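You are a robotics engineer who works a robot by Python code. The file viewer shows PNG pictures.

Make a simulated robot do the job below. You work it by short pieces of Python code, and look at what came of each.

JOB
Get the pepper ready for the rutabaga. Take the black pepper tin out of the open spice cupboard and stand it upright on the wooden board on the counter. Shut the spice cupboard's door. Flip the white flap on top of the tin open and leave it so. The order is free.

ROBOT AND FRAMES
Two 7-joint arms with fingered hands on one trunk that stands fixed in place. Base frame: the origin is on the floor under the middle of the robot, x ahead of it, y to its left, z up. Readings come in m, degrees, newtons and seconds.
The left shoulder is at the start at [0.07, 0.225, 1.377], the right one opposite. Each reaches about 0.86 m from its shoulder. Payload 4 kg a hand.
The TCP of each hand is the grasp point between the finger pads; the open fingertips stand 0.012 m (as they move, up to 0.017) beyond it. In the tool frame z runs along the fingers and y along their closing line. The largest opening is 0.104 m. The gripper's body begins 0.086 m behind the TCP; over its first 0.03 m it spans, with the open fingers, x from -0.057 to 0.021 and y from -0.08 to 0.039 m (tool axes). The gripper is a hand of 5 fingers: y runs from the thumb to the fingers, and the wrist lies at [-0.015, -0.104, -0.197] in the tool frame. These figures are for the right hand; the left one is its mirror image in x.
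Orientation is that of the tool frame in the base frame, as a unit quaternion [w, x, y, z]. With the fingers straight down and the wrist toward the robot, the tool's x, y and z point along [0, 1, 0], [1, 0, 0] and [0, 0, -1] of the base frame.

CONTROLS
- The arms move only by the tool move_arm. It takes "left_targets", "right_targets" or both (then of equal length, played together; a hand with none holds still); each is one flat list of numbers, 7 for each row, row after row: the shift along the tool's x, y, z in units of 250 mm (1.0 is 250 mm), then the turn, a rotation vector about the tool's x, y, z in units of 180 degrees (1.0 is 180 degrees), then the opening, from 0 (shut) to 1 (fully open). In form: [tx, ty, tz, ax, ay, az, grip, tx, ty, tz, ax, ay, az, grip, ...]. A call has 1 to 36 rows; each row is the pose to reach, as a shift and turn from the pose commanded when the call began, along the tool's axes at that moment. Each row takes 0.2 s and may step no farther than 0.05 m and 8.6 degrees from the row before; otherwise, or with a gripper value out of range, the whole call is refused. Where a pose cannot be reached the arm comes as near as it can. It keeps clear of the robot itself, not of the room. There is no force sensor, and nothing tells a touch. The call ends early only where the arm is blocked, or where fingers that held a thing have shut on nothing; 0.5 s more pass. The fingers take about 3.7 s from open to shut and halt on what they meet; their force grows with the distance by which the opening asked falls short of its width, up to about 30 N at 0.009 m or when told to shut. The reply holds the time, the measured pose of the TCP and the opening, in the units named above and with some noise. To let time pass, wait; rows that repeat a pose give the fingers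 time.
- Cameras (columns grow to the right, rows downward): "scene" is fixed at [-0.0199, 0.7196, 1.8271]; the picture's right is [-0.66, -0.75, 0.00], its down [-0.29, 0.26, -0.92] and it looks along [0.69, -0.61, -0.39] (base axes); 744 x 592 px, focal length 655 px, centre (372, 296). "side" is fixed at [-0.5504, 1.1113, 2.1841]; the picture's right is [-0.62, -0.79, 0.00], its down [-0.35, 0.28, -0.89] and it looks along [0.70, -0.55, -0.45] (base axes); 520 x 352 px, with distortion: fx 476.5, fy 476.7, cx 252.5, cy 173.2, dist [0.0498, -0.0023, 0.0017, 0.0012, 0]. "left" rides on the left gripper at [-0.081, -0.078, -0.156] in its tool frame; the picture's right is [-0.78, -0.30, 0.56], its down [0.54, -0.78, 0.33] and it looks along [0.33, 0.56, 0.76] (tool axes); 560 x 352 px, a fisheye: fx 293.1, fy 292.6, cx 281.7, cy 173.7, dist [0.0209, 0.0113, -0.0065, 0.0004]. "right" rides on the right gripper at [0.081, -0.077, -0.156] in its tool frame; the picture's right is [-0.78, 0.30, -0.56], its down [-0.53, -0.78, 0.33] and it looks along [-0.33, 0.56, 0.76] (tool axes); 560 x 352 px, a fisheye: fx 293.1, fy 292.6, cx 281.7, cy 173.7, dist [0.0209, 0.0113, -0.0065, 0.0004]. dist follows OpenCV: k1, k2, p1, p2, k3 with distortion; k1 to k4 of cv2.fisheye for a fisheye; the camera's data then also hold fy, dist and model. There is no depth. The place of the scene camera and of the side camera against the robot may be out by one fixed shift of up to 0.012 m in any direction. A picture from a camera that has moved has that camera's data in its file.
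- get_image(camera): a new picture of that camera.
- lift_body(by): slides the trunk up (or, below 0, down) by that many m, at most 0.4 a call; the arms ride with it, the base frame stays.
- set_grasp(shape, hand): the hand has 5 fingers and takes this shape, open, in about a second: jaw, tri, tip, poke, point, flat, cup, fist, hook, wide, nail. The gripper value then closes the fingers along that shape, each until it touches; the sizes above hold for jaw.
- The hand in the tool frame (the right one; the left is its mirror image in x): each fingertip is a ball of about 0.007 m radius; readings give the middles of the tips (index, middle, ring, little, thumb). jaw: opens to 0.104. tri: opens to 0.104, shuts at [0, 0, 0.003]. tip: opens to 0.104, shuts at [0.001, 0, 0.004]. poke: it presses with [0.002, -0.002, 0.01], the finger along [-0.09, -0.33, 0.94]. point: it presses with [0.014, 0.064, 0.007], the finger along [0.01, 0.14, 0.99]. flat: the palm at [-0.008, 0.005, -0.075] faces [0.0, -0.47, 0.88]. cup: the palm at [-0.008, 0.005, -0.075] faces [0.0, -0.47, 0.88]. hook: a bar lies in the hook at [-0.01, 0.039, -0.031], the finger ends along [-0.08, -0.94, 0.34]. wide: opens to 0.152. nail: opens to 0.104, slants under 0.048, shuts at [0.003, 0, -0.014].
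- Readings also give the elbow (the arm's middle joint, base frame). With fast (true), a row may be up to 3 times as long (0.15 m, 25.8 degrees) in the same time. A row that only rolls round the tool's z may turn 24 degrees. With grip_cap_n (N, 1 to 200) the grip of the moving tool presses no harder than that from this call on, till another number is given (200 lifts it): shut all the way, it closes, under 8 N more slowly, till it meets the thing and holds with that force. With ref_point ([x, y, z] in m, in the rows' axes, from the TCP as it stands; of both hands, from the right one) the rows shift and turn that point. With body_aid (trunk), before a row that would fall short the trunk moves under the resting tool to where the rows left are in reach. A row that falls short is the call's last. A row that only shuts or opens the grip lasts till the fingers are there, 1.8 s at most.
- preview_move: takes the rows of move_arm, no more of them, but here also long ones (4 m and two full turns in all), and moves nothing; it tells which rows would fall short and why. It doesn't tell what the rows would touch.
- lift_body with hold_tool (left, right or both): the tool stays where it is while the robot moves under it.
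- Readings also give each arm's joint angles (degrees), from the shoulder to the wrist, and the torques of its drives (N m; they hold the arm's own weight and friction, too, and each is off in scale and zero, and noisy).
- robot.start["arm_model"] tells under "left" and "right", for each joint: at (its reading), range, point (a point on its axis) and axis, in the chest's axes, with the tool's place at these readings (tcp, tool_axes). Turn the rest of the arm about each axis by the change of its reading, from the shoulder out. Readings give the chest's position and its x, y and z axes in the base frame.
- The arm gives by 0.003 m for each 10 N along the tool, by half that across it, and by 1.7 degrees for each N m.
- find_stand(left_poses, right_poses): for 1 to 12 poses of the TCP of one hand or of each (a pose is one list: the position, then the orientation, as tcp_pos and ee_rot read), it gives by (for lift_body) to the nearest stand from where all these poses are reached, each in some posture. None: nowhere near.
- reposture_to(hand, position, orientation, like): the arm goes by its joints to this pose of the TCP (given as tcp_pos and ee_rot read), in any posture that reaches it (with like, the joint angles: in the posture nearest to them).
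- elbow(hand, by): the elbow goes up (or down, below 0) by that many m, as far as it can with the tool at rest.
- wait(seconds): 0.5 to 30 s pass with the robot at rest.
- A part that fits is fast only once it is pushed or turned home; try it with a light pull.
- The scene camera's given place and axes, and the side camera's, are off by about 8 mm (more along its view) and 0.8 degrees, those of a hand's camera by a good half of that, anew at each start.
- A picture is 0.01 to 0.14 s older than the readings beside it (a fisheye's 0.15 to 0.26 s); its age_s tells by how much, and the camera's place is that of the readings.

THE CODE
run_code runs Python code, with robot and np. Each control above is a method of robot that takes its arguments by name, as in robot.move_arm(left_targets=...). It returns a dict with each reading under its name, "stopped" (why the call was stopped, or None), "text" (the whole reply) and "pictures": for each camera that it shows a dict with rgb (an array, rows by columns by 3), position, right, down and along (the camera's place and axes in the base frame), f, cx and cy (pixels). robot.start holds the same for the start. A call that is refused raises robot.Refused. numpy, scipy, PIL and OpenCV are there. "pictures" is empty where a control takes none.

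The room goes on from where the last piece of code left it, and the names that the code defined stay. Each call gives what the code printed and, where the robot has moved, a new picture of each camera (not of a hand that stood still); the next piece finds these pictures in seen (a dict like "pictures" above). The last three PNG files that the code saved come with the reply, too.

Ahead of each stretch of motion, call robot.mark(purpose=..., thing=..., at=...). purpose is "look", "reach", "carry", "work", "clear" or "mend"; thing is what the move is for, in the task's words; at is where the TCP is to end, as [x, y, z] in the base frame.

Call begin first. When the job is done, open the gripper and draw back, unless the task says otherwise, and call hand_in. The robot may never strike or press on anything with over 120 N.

Request:
begin()

```text
The code runs in /workdir/runs/start0.
time_s: 0.0
left_tcp_pos: [0.4115, 0.3008, 1.6207]
left_ee_rot: [0.0, 0.707, 0.708, 0.001]
left_opening: 0.1034
left_shape: jaw
left_fingertips: [[-0.0058, 0.0578, 0.0029], [0.0109, 0.0594, 0.0037], [0.0281, 0.0604, 0.0001], [0.0439, 0.0571, -0.0188], [-0.0005, -0.0587, 0.0024]]
left_joint angles: [-3.2, 136.5, 49.4, 82.3, 123.5, -93.0, 27.1]
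left_joint torques: [5.64, 8.68, 3.87, -4.09, -0.25, 0.6, -0.08]
left_elbow: [0.0957, 0.4417, 1.6273]
right_tcp_pos: [0.373, -0.0113, 1.6482]
right_ee_rot: [0.0, 0.707, 0.707, 0.0]
right_opening: 0.1035
right_shape: jaw
right_fingertips: [[0.0058, 0.0577, 0.0028], [-0.0114, 0.0588, 0.0037], [-0.0277, 0.0597, -0.0005], [-0.0425, 0.0569, -0.0188], [-0.0004, -0.0596, 0.0017]]
right_joint angles: [147.3, 11.4, -73.5, 70.4, -76.7, 115.2, -115.0]
right_joint torques: [9.34, 2.73, 2.79, -3.92, -0.77, -0.26, 0.03]
right_elbow: [0.2424, -0.271, 1.6535]
trunk travel left (down, up): [-0.872, 0.068]
chest position: [0.0002, -0.0005, 1.3771]
chest axes: [[1.0, 0.0, -0.0001], [0.0, 1.0, -0.0001], [0.0001, 0.0001, 1.0]]
at 0 s; pictures: scene, right, left, side
```

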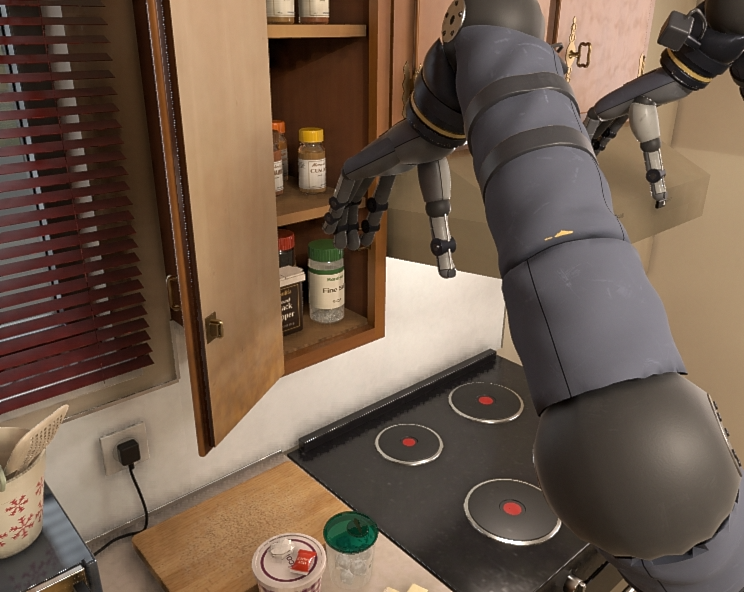

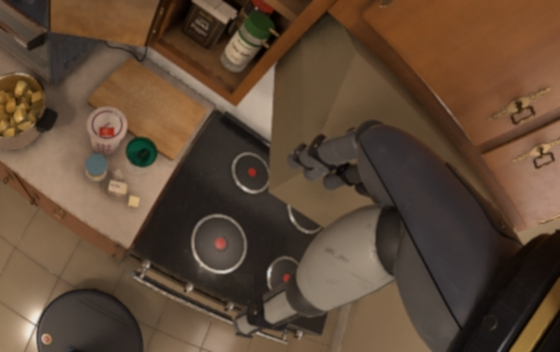

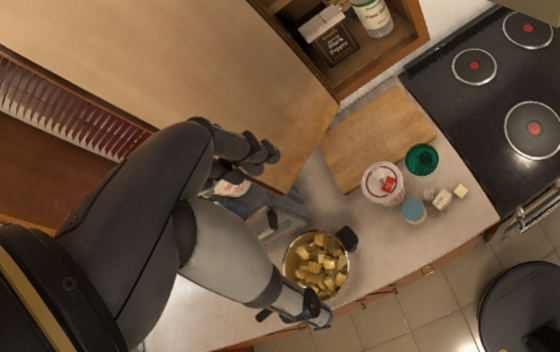

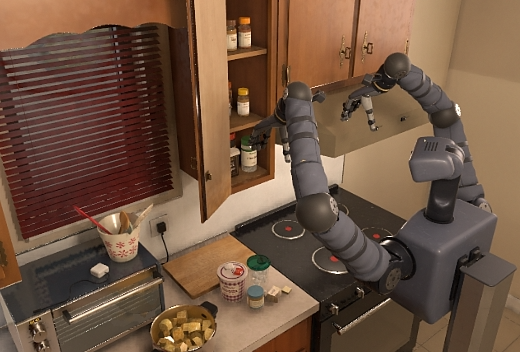

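```python
import cv2, json
from PIL import Image
S=robot.start
print(S.keys())
for k,v in S['pictures'].items():
    print(k,{a:(b if a!='rgb' else b.shape) for a,b in v.items()})
print(json.dumps(S['arm_model'],default=lambda o:np.array(o).tolist()))
def crop(p,box,s,name):
    im=Image.fromarray(np.array(p['rgb']).astype(np.uint8)).crop(box)
    im=im.resize((im.width*s,im.height*s),Image.BICUBIC); im.save(name)
P0=S['pictures']
crop(P0['scene'],(230,180,410,400),5,'a.png')
crop(P0['left'],(260,0,460,130),6,'b.png')
crop(P0['right'],(120,0,300,130),6,'c.png')
```

```text
dict_keys(['stopped', 'text', 'time_s', 'left_tcp_pos', 'left_ee_rot', 'left_opening', 'left_shape', 'left_fingertips', 'left_joint angles', 'left_joint torques', 'left_elbow', 'right_tcp_pos', 'right_ee_rot', 'right_opening', 'right_shape', 'right_fingertips', 'right_joint angles', 'right_joint torques', 'right_elbow', 'trunk travel left (down, up)', 'chest position', 'chest axes', 'pictures', 'arm_model'])
scene {'position': array([-0.0199,  0.7196,  1.8271]), 'right': array([-0.663 , -0.7486,  0.    ]), 'down': array([-0.2921,  0.2587, -0.9207]), 'along': array([ 0.6892, -0.6105, -0.3902]), 'f': 655.4, 'cx': 372.0, 'cy': 296.0, 'age_s': 0.094, 'rgb': (592, 744, 3)}
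right {'position': array([0.2956, 0.0687, 1.8041]), 'right': array([ 0.2959, -0.778 ,  0.5541]), 'down': array([-0.7778, -0.533 , -0.333 ]), 'along': array([ 0.5546, -0.3324, -0.7628]), 'f': 293.1, 'cx': 281.7, 'cy': 173.7, 'fy': 292.6, 'dist': array([ 0.0209,  0.0113, -0.0065,  0.0004]), 'model': 'fisheye', 'age_s': 0.182, 'rgb': (352, 560, 3)}
left {'position': array([0.3336, 0.2207, 1.7763]), 'right': array([-0.2952, -0.7776, -0.5552]), 'down': array([-0.778 ,  0.5329, -0.3327]), 'along': array([ 0.5546,  0.3337, -0.7622]), 'f': 293.1, 'cx': 281.7, 'cy': 173.7, 'fy': 292.6, 'dist': array([ 0.0209,  0.0113, -0.0065,  0.0004]), 'model': 'fisheye', 'age_s': 0.18, 'rgb': (352, 560, 3)}
side {'position': array([-0.5504,  1.1113,  2.1841]), 'right': array([-0.6195, -0.785 ,  0.    ]), 'down': array([-0.3518,  0.2776, -0.894 ]), 'along': array([ 0.7018, -0.5538, -0.4481]), 'f': 476.5, 'cx': 252.5, 'cy': 173.2, 'fy': 476.7, 'dist': array([ 0.0498, -0.0023,  0.0017,  0.0012,  0.    ]), 'model': 'radial', 'age_s': 0.081, 'rgb': (352, 520, 3)}
{"left": {"at": [-3.23, 136.54, 49.4, 82.33, 123.54, -92.99, 27.14], "range": [[-66.0, 170.0], [-23.0, 147.0], [-147.0, 147.0], [2.0, 144.0], [-164.0, 164.0], [-115.0, 115.0], [-172.0, 172.0]], "point": [[0.0698, 0.1548, 0.0001], [0.0698, 0.2248, 0.0001], [0.0738, 0.2929, 0.0719], [0.0968, 0.4408, 0.249], [0.1631, 0.4108, 0.3193], [0.3062, 0.315, 0.441], [0.3393, 0.315, 0.3971]], "axis": [[0.0, -1.0, -0.0001], [0.9984, 0.0, -0.0562], [-0.0408, -0.6878, -0.7247], [0.7329, 0.4724, -0.4896], [-0.6785, 0.4544, -0.5772], [-0.3631, -0.8905, -0.2742], [-0.6024, -0.0001, 0.7982]], "slides": [false, false, false, false, false, false, false], "tcp": [0.4108, 0.3, 0.2438], "tool_axes": [[-0.0011, 1.0, -0.0006], [1.0, 0.0011, 0.0007], [0.0007, -0.0006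, -1.0]]}, "right": {"at": [147.25, 11.35, -73.53, 70.4, -76.66, 115.16, -114.95], "range": [[-66.0, 170.0], [-23.0, 147.0], [-147.0, 147.0], [2.0, 144.0], [-164.0, 164.0], [-115.0, 115.0], [-172.0, 172.0]], "point": [[0.0698, -0.1552, 0.0001], [0.0698, -0.2252, 0.0001], [0.1223, -0.2447, 0.0817], [0.2421, -0.2714, 0.2784], [0.2579, -0.2001, 0.3485], [0.2683, -0.0273, 0.4688], [0.3014, -0.0273, 0.4249]], "axis": [[0.0, -1.0, -0.0001], [0.8411, 0.0001, -0.5408], [0.5303, -0.197, 0.8246], [-0.8368, -0.278, 0.4717], [0.0495, 0.8196, 0.5708], [-0.7236, 0.4233, -0.5451], [0.6021, 0.001, -0.7985]], "slides": [false, false, false, false, false, false, false], "tcp": [0.3728, -0.012, 0.2716], "tool_axes": [[0.0007, 1.0, 0.0017], [1.0, -0.0007, 0.0003], [0.0003, 0.0017, -1.0]]}}
at 0 s; pictures: a.png, b.png, c.png
```

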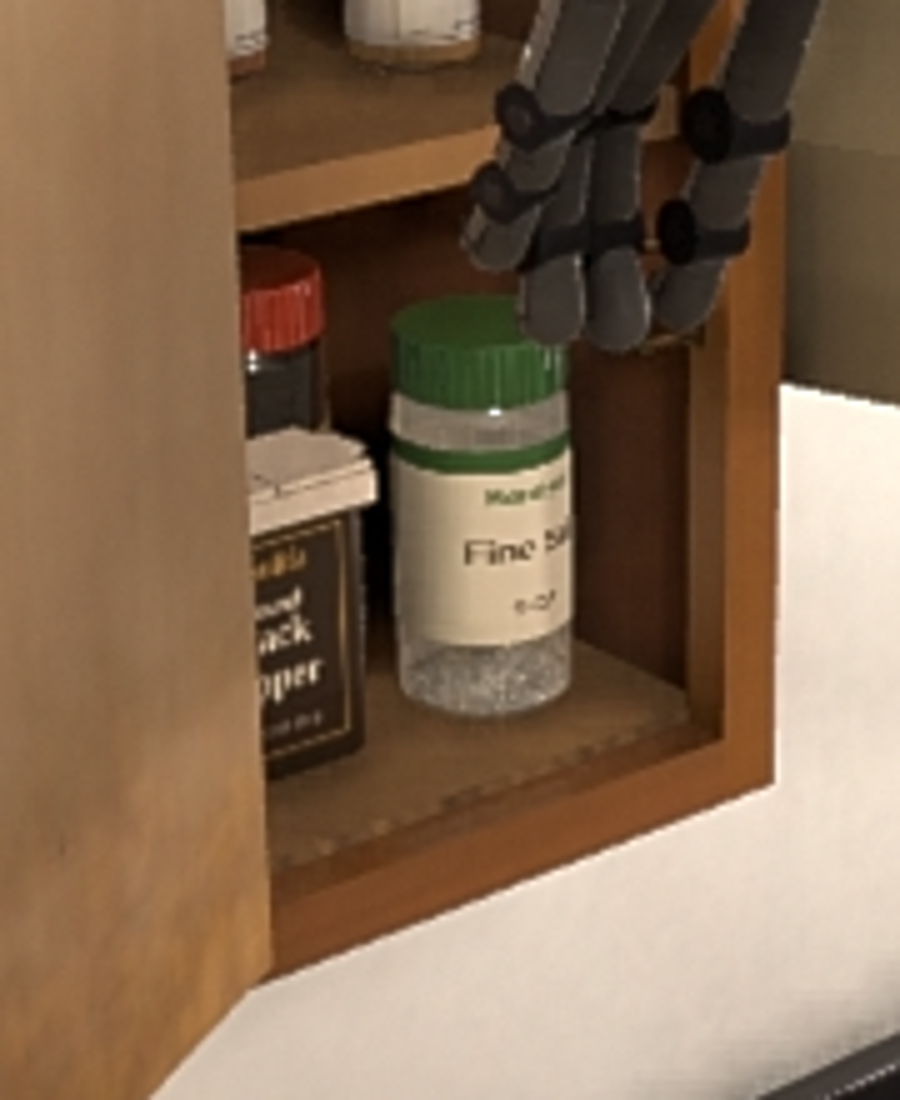

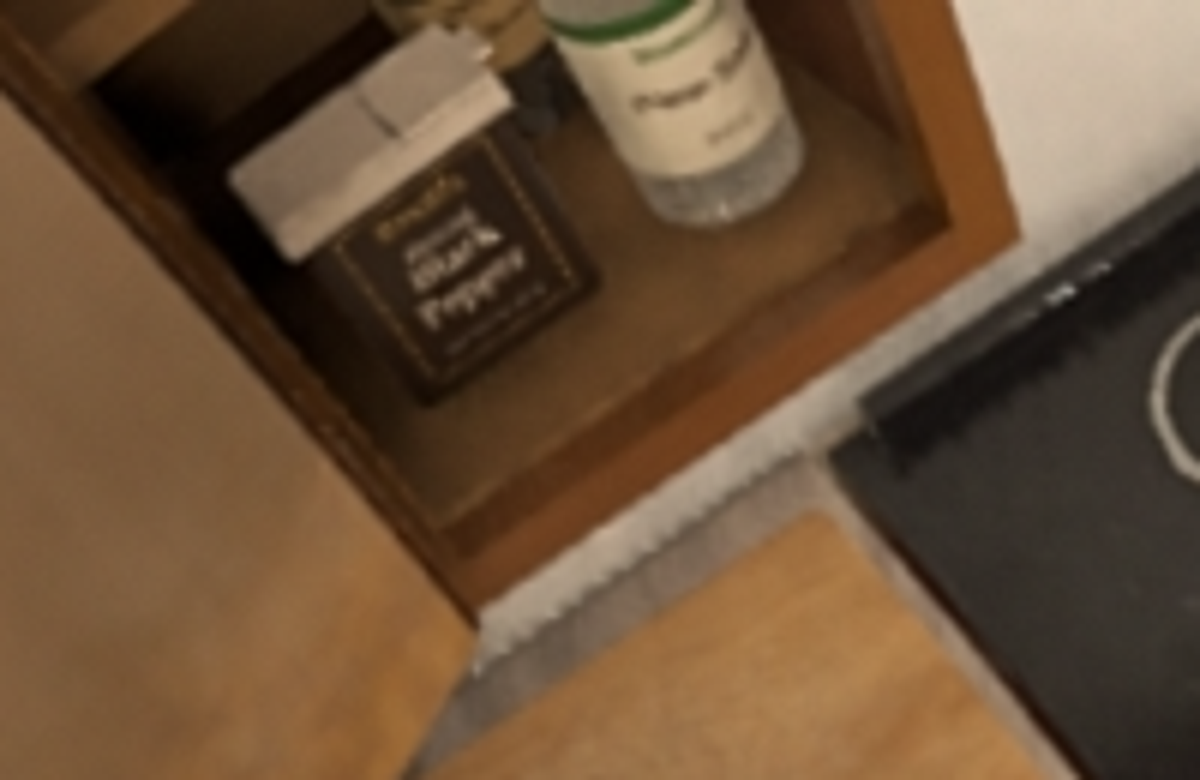

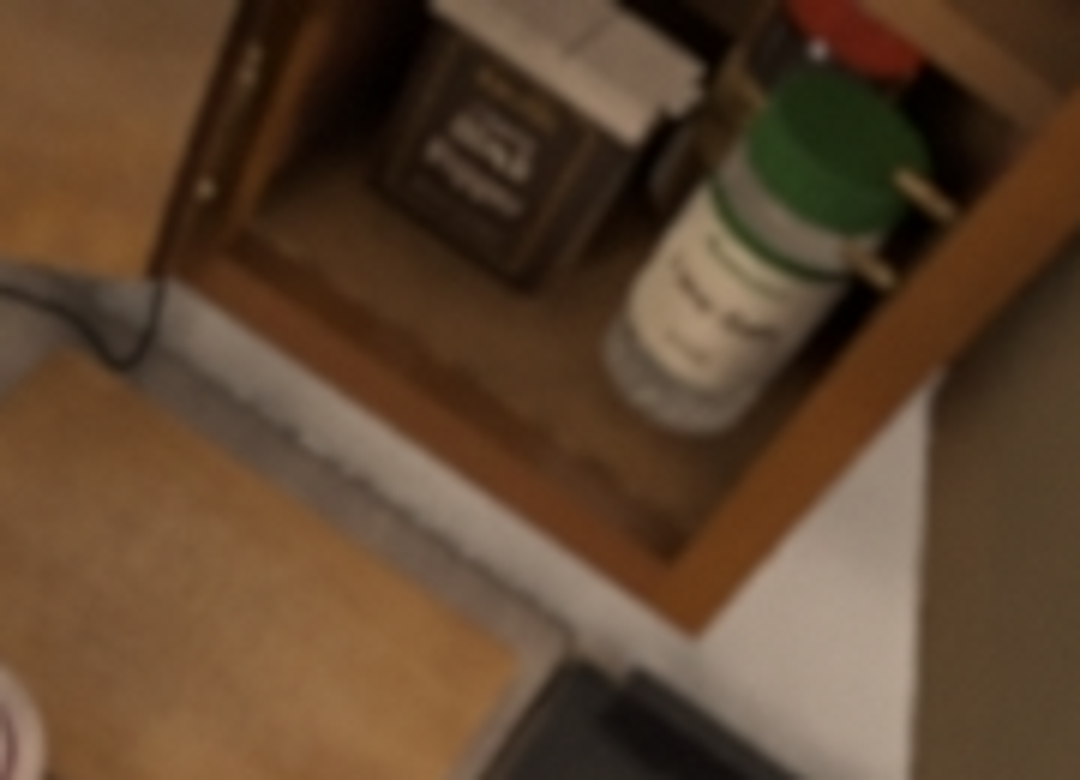

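```python
from scipy.spatial.transform import Rotation as Rot
from scipy.optimize import least_squares
from PIL import ImageDraw
np.set_printoptions(precision=4,suppress=True,linewidth=160)
def KD(p):
    K=np.array([[p['f'],0,p['cx']],[0,p.get('fy',p['f']),p['cy']],[0,0,1.]]); return K,np.array(p.get('dist',np.zeros(5)),float)
def Rc(p):
    M=np.array([p['right'],p['down'],p['along']],float).T
    u,s,vt=np.linalg.svd(M); return u@vt
def ray(p,uv):
    K,D=KD(p); q=np.array(uv,float).reshape(1,1,2)
    if p.get('model')=='fisheye':
        x=(uv[0]-K[0,2])/K[0,0]; y=(uv[1]-K[1,2])/K[1,1]; td=np.hypot(x,y); t=td
        for i in range(20):
            t=td/(1+D[0]*t**2+D[1]*t**4+D[2]*t**6+D[3]*t**8)
        d=np.array([np.sin(t)*x/max(td,1e-9),np.sin(t)*y/max(td,1e-9),np.cos(t)])
    else:
        n=cv2.undistortPoints(q,K,D).ravel(); d=np.array([n[0],n[1],1]); d/=np.linalg.norm(d)
    return np.array(p['position'],float),Rc(p)@d
def proj(p,X):
    X=np.atleast_2d(np.array(X,float)); K,D=KD(p); c=(X-np.array(p['position']))@Rc(p)
    if p.get('model')=='fisheye':
        r=np.hypot(c[:,0],c[:,1])+1e-12; t=np.arctan2(r,c[:,2]); td=t*(1+D[0]*t**2+D[1]*t**4+D[2]*t**6+D[3]*t**8)
        return np.c_[K[0,0]*td*c[:,0]/r+K[0,2],K[1,1]*td*c[:,1]/r+K[1,2]]
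    return cv2.projectPoints(c.reshape(-1,1,3),np.zeros(3),np.zeros(3),K,D)[0].reshape(-1,2)
def tri(obs,verbose=True):
    A=np.zeros((3,3)); b=np.zeros(3)
    for p,uv in obs:
        o,d=ray(p,uv); M=np.eye(3)-np.outer(d,d); A+=M; b+=M@o
    X=np.linalg.solve(A,b)
    X=least_squares(lambda X:np.concatenate([proj(p,X)[0]-uv for p,uv in obs]),X).x
    if verbose: print(X,[np.round(proj(p,X)[0]-uv,1).tolist() for p,uv in obs])
    return X
def onplane(p,uv,ax,val):
    o,d=ray(p,uv); return o+d*(val-o[ax])/d[ax]
def getp(cam,n=4):
    ims=[]
    for i in range(n):
        r=robot.get_image(camera=cam); p=r['pictures'][cam]; ims.append(np.array(p['rgb'],float))
    p=dict(p); p['rgb']=np.mean(ims,0); return p
def gcrop(p,box,s,name=None,step=10,gamma=1.0,pts=None,lines=None,grid=True):
    a=np.clip(np.array(p['rgb'],float)/255,0,1)**gamma*255
    im=Image.fromarray(a.astype(np.uint8)).crop(box)
    im=im.resize((im.width*s,im.height*s),Image.BICUBIC); d=ImageDraw.Draw(im)
    f=lambda u,v:((u-box[0]+.5)*s,(v-box[1]+.5)*s)
    if grid:
        for u in range((box[0]//step+1)*step,box[2],step):
            x=f(u,0)[0]; d.line([(x,0),(x,8)],fill=(0,255,255)); d.text((x+2,8),str(u),fill=(0,255,255))
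            for v in range((box[1]//step+1)*step,box[3],step):
                y=f(u,v)[1]; d.ellipse([x-1,y-1,x+1,y+1],fill=(0,255,255))
        for v in range((box[1]//step+1)*step,box[3],step):
            y=f(0,v)[1]; d.line([(0,y),(8,y)],fill=(0,255,255)); d.text((10,y-4),str(v),fill=(0,255,255))
    if pts is not None:
        for u,v in proj(p,pts):
            x,y=f(u,v); d.ellipse([x-3,y-3,x+3,y+3],outline=(255,0,0))
    if lines is not None:
        for a_,b_ in lines:
            q=proj(p,np.linspace(a_,b_,12)); d.line([f(*z) for z in q],fill=(0,255,0))
    if name: im.save(name)
    return im
A0={c:getp(c,6) for c in ['scene','side','left','right']}
gcrop(A0['left'],(230,0,560,260),4,'a.png',20,0.8)
gcrop(A0['right'],(0,0,330,260),4,'b.png',20,0.8)
gcrop(A0['scene'],(100,200,560,592),3,'c.png',20,0.8)
```

```text
at 0 s; pictures: a.png, b.png, c.png
```

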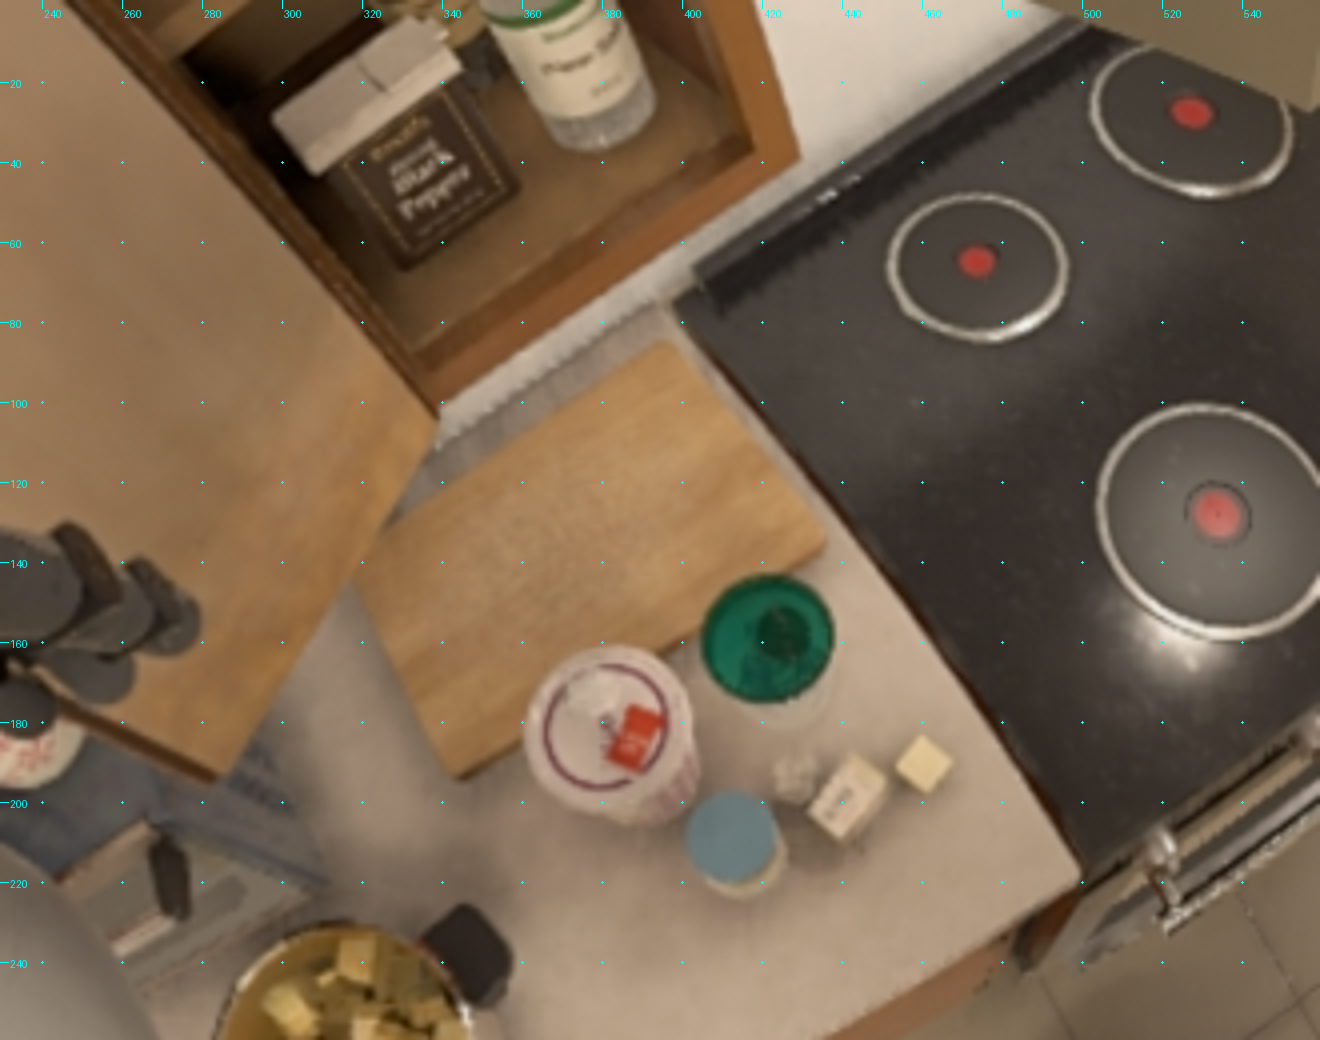

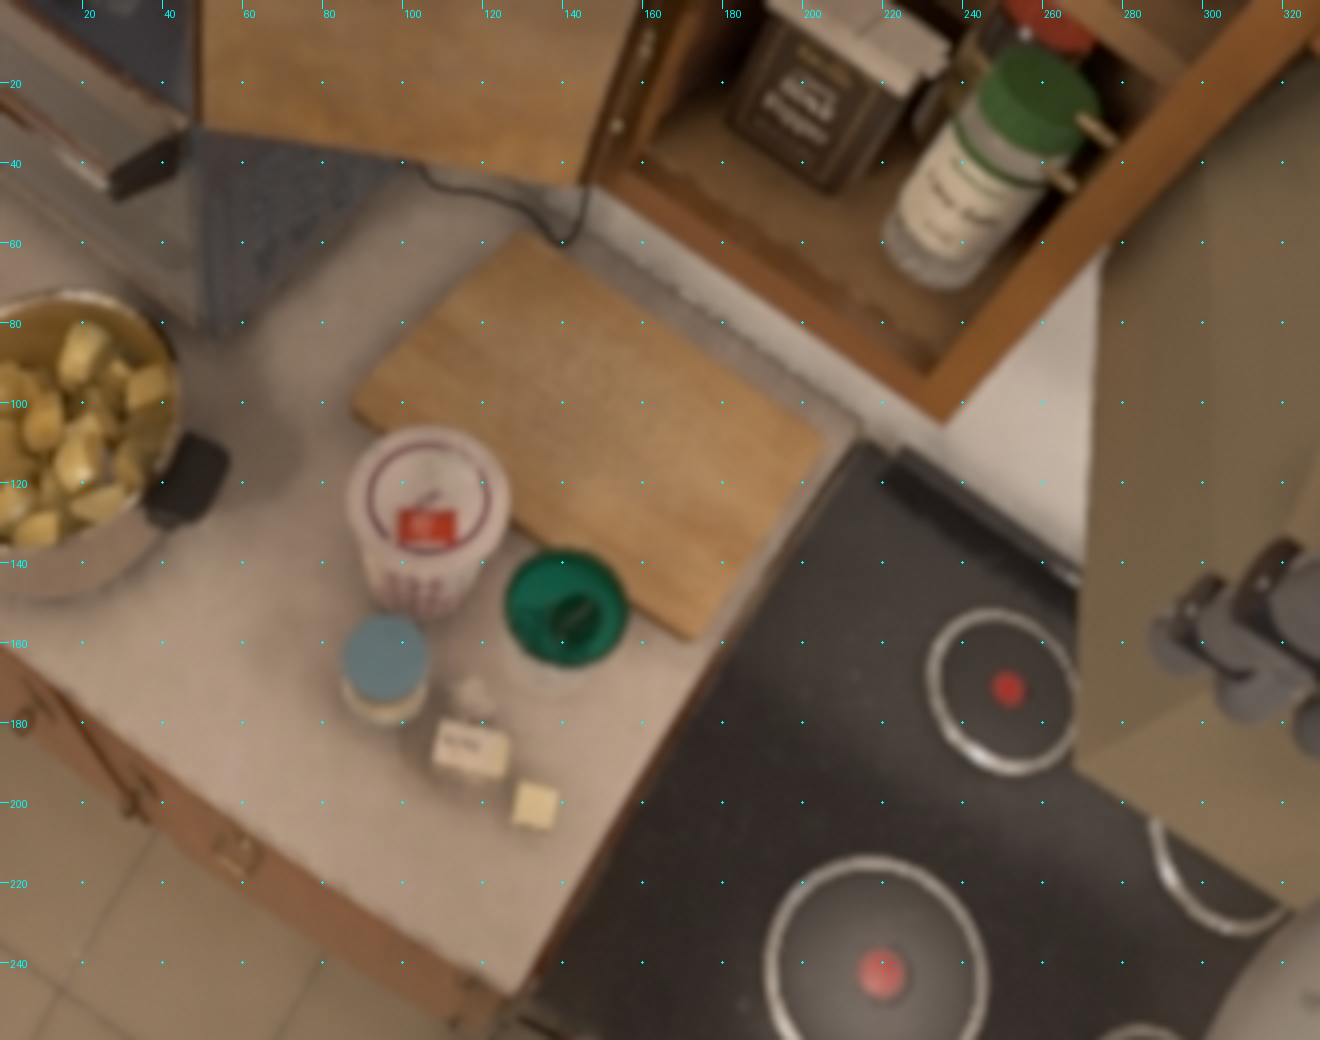

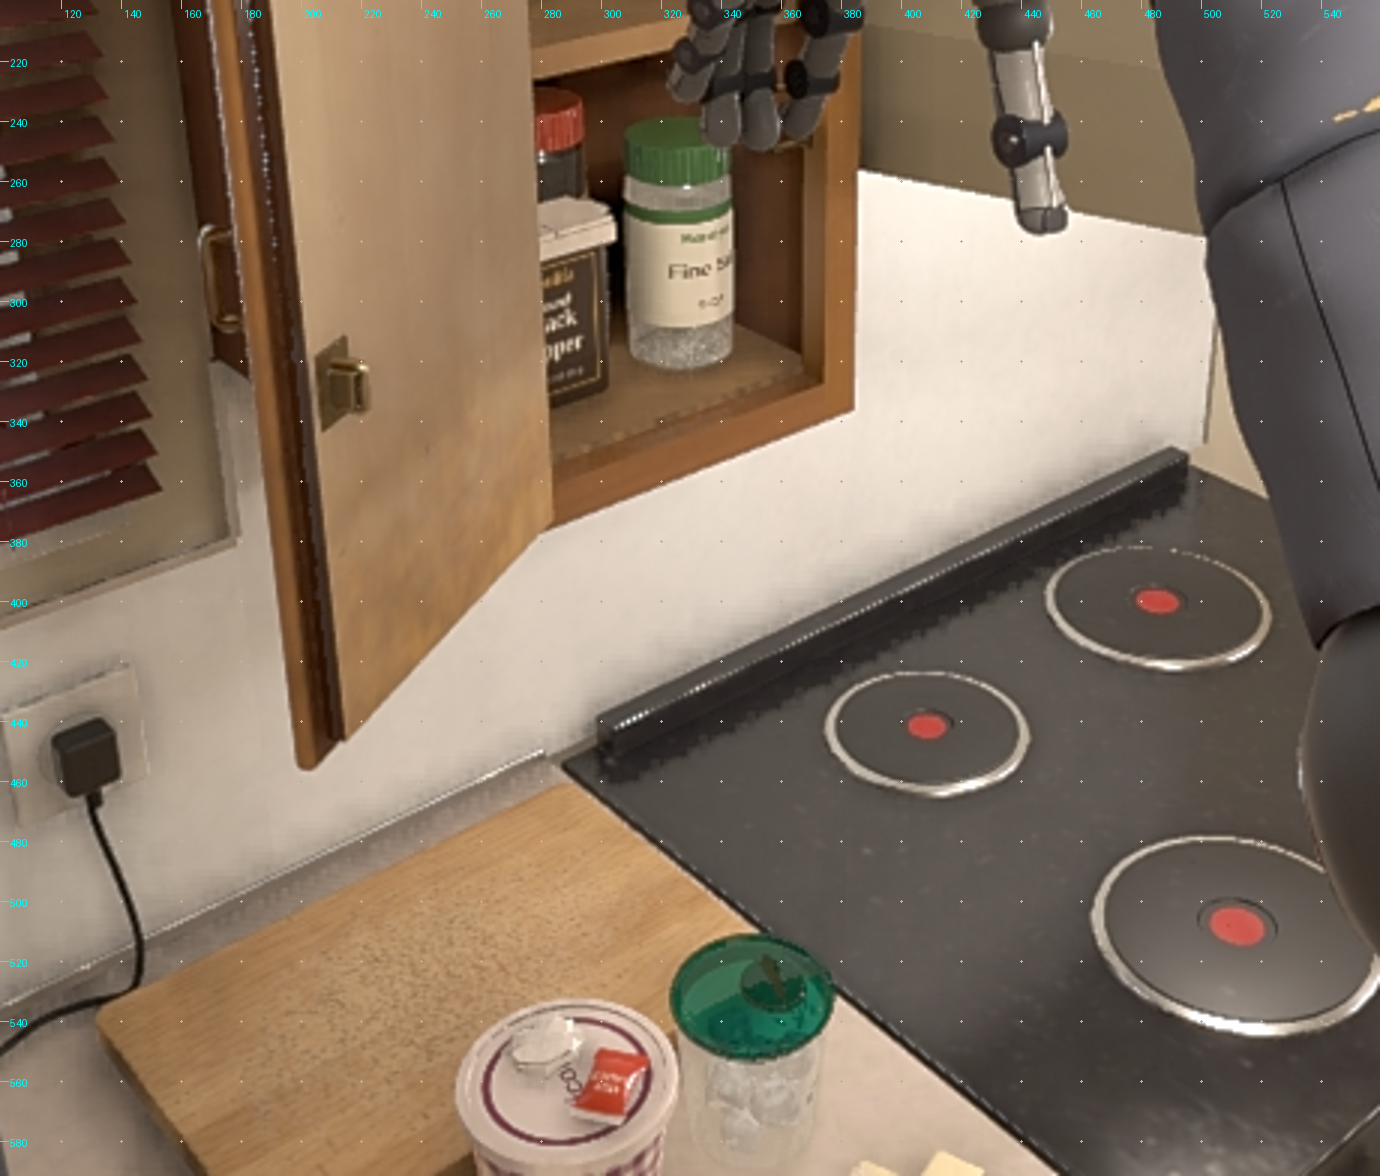

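```python
gcrop(A0['side'],(150,110,390,330),5,'a.png',20,0.8)
gcrop(A0['left'],(280,0,440,115),8,'b.png',10,0.7)
gcrop(A0['right'],(135,0,295,115),8,'c.png',10,0.7)
```

```text
at 0 s; pictures: a.png, b.png, c.png
```

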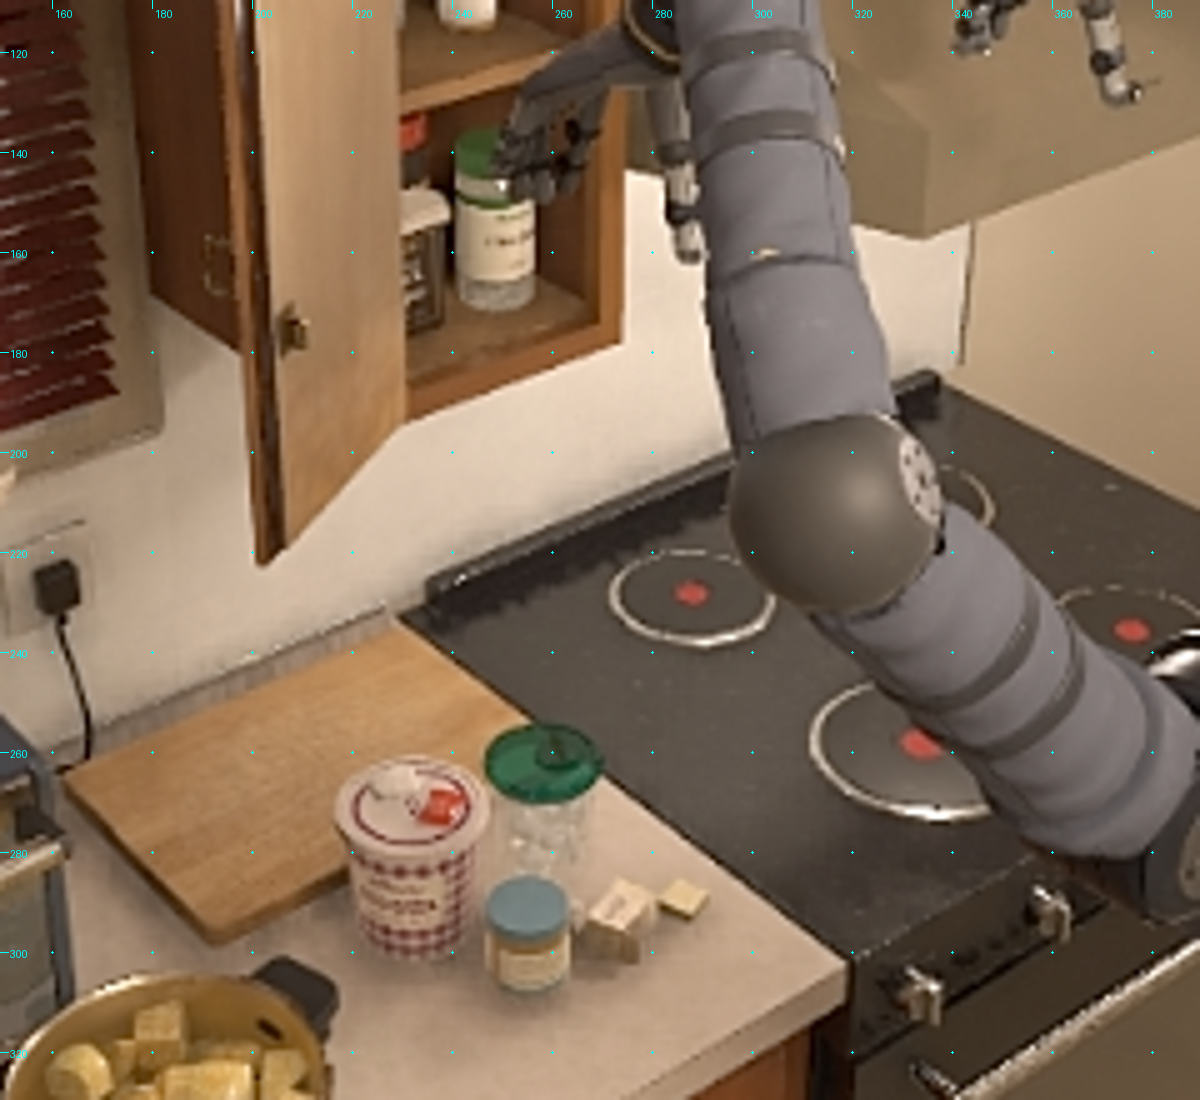

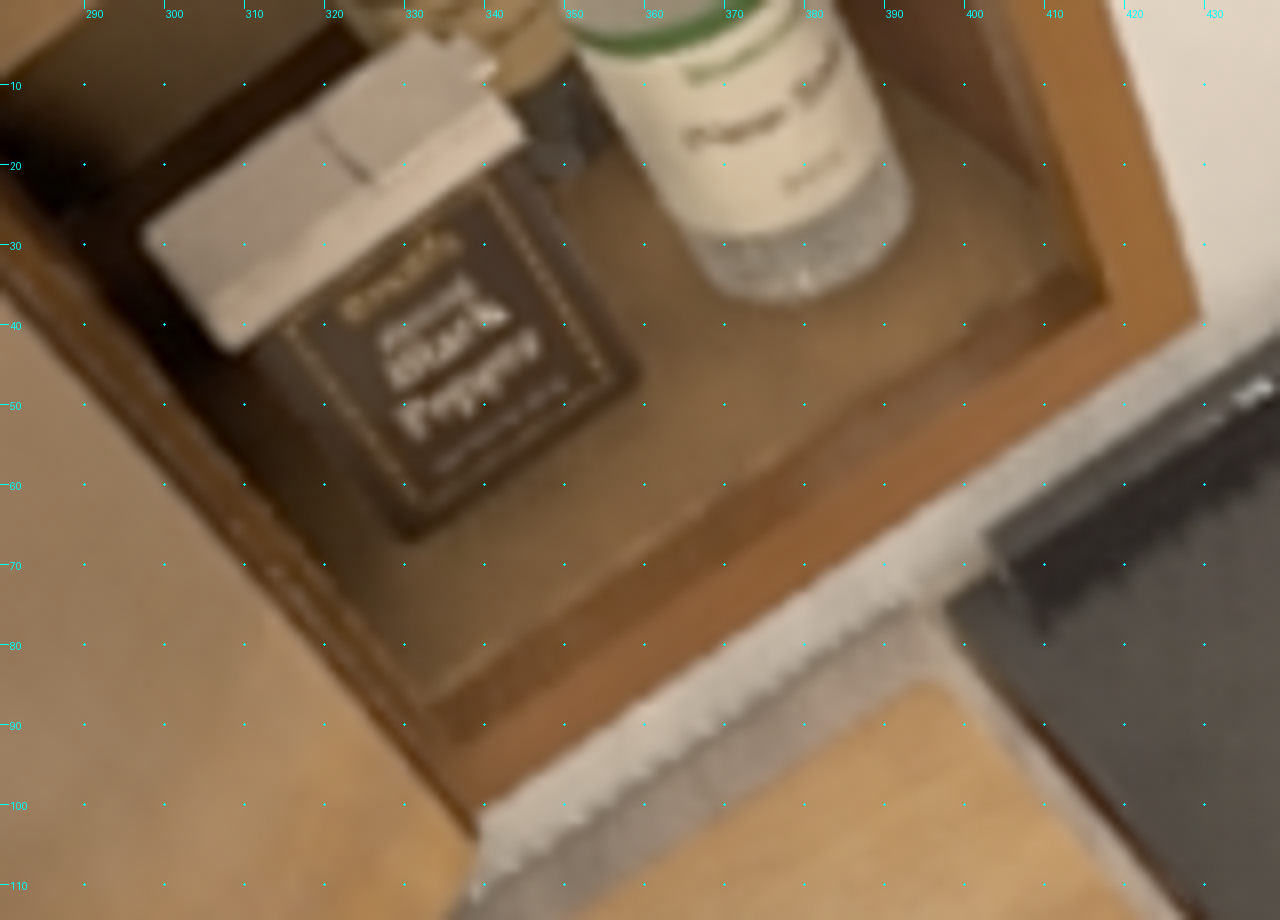

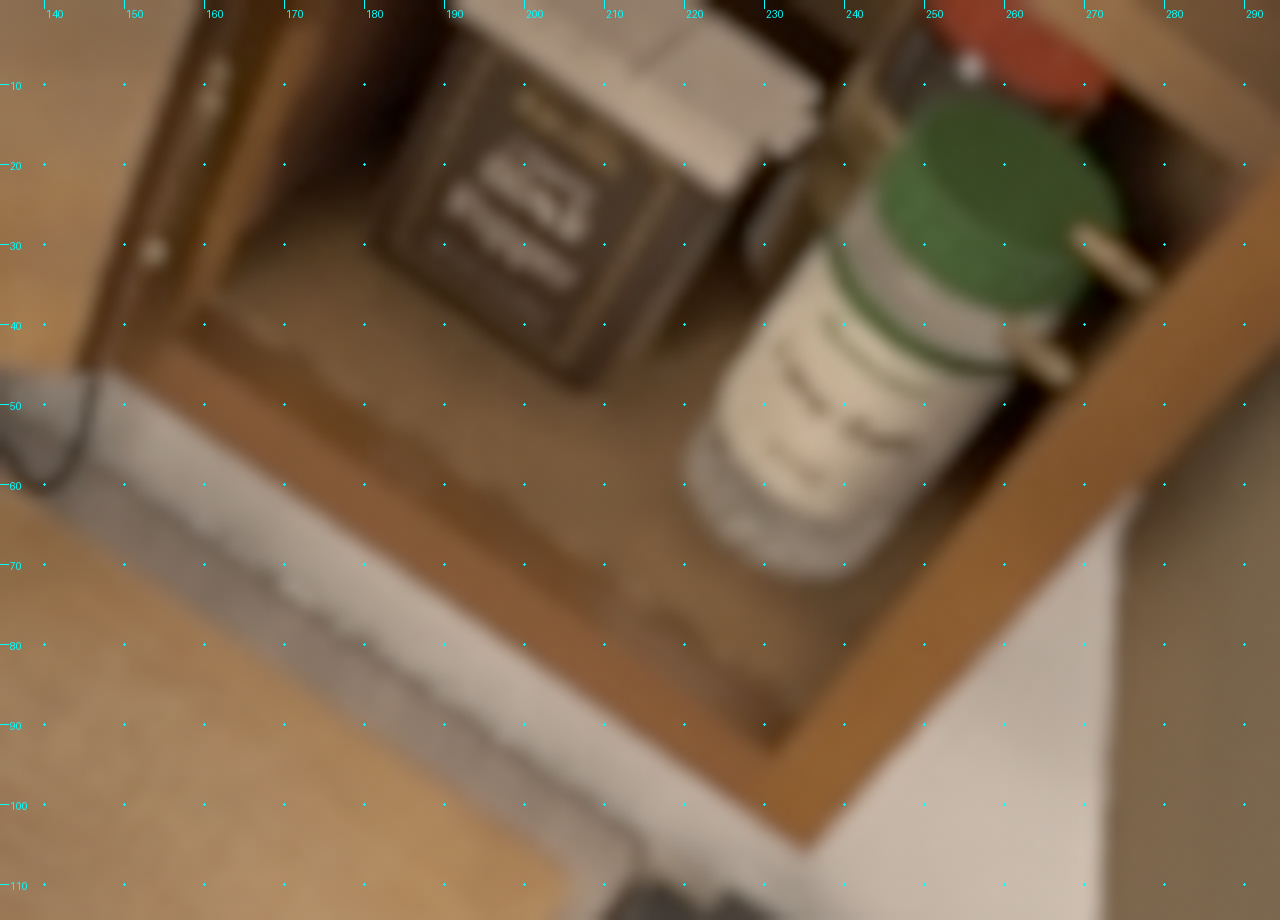

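```python
OBS={
'burnBL':{'scene':(408.6,441.6),'side':(287.8,228.2),'left':(473.6,64.8),'right':(251.6,171.6)},
'burnFL':{'scene':(511.8,508.4),'left':(533.8,128.2),'right':(219.7,242.9)},
'burnBR':{'scene':(485.3,400),'left':(527.4,27.6)},
'frameBRo':{'scene':(384.2,336.2),'side':(274,177.8),'left':(429.6,39.2),'right':(235.3,106)},
'frameBRi':{'scene':(373.8,327.3),'side':(269.5,173.7),'left':(418,37),'right':(231,94.3)},
'tinBR':{'scene':(301.5,329.5),'left':(359,47.2),'right':(207,48.7)},
'tinBL':{'left':(330.5,67.5),'right':(181,30.5)},
'lidBR':{'scene':(304.8,279.7),'left':(345.2,16.7),'right':(225,24.3)},
'hingeF':{'scene':(285,278.8),'left':(326.3,22.7),'right':(213.5,9)},
'boardFL':{'side':(192.5,296.5),'left':(343.3,194),'right':(86.5,99)},
'boardBL':{'scene':(130.5,538),'side':(160.5,264.5),'right':(131,56.5)},
'boardBR':{'scene':(287,460),'side':(228.5,233.5),'left':(396,83.5),'right':(206.5,108.5)},
'boardFR':{'left':(436.5,135),'right':(172.5,159.5)},
'doorBi':{'scene':(214.5,446),'side':(206.7,219),'left':(284.5,193),'right':(50,31)},
'doorHi':{'left':(339,105),'right':(143.8,45.8),'scene':(283.3,373)},
'green':{'scene':(350.3,531),'side':(258.2,261.7),'left':(421.3,158.7),'right':(141,151.2)},
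'tub':{'scene':(288.5,560),'side':(231.8,269.8),'left':(380.7,181),'right':(106.8,123.5)},
'blue':{'side':(254.8,290),'left':(412.3,208.3),'right':(95.8,164)},
'butter':{'side':(286.3,288.6),'left':(460.3,190.2),'right':(133.3,200.5)},
'stoveBL':{'scene':(286.7,454.3),'side':(229,232.7),'left':(397.3,75.3),'right':(215.5,109)},
'counterFR':{'side':(319,302),'left':(499.5,218),'right':(127.5,248.5)},
}
for k,o in OBS.items():
    print(k,end=' '); tri([(A0[c],np.array(uv)) for c,uv in o.items()])
def quatR(q): return Rot.from_quat([q[1],q[2],q[3],q[0]]).as_matrix()
def Rquat(R):
    q=Rot.from_matrix(R).as_quat(); return [q[3],q[0],q[1],q[2]]
tl=np.array(S['left_tcp_pos'])+np.array(S['left_fingertips'])@quatR(S['left_ee_rot']).T
tr=np.array(S['right_tcp_pos'])+np.array(S['right_fingertips'])@quatR(S['right_ee_rot']).T
gcrop(A0['scene'],(310,100,690,300),4,'a.png',20,0.7,pts=np.r_[tl,tr])
gcrop(A0['left'],(150,100,360,352),4,'b.png',20,0.7,pts=tl)
gcrop(A0['right'],(210,100,420,352),4,'c.png',20,0.7,pts=tr)
```

```text
burnBL [ 0.8867 -0.2095  0.9046] [[3.3, -0.3], [-5.1, 1.1], [-1.0, 1.4], [1.8, -1.0]]
burnFL [ 0.5857 -0.2064  0.9013] [[2.4, 0.2], [-2.4, 1.1], [1.4, -2.3]]
burnBR [ 0.9097 -0.517   0.8798] [[1.5, 0.2], [-2.3, -0.3]]
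frameBRo [0.7363 0.015  1.3138] [[2.6, -0.7], [-5.6, 0.7], [-0.7, 1.8], [1.6, 0.0]]
frameBRi [0.7358 0.0394 1.3388] [[2.9, -0.6], [-5.6, 0.9], [-0.7, 1.9], [1.9, -0.5]]
tinBR [0.8064 0.1453 1.3415] [[0.8, 0.3], [-1.1, 1.6], [1.7, -0.6]]
tinBL [0.7887 0.2173 1.3569] [[0.6, 0.8], [0.6, -0.9]]
lidBR [0.7995 0.1388 1.4323] [[0.9, 0.3], [-1.0, 1.8], [1.9, -0.7]]
hingeF [0.8025 0.1758 1.4437] [[0.6, -0.3], [-1.1, 2.2], [2.0, 0.0]]
boardFL [0.728  0.4108 0.9438] [[-2.9, -2.4], [0.7, 2.1], [1.3, 1.6]]
boardBL [0.9846 0.4235 0.9351] [[3.0, 0.2], [-5.4, 0.3], [-0.6, -1.6]]
boardBR [0.993  0.0635 0.9284] [[3.4, -0.4], [-4.6, 1.6], [-1.8, 1.5], [1.7, -1.0]]
boardFR [0.7209 0.0662 0.9586] [[0.5, 1.1], [0.9, -1.0]]
doorBi [0.603  0.4199 1.3462] [[3.0, 0.2], [-6.4, 0.3], [-0.4, 2.0], [1.9, -1.4]]
doorHi [0.7069 0.251  1.34  ] [[-1.1, 1.9], [2.1, -0.5], [0.7, 0.1]]
green [0.6639 0.1556 1.0103] [[3.7, -0.2], [-6.2, 0.9], [-1.3, 1.6], [2.0, -1.3]]
tub [0.6656 0.2838 1.0286] [[3.5, -0.5], [-6.3, 1.6], [-1.2, 1.5], [1.5, -1.0]]
blue [0.5561 0.2422 0.9961] [[-3.1, -1.4], [1.4, 2.2], [1.5, 0.3]]
butter [0.5431 0.0983 0.9356] [[-3.9, -1.2], [1.5, 2.0], [1.5, 0.8]]
stoveBL [1.0393 0.033  0.9019] [[3.6, 0.0], [-5.3, 0.6], [-1.2, 1.8], [1.8, -1.3]]
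counterFR [0.4159 0.0437 0.9232] [[-3.9, -0.4], [1.9, 2.6], [2.1, -0.1]]
at 0 s; pictures: a.png, b.png, c.png
```

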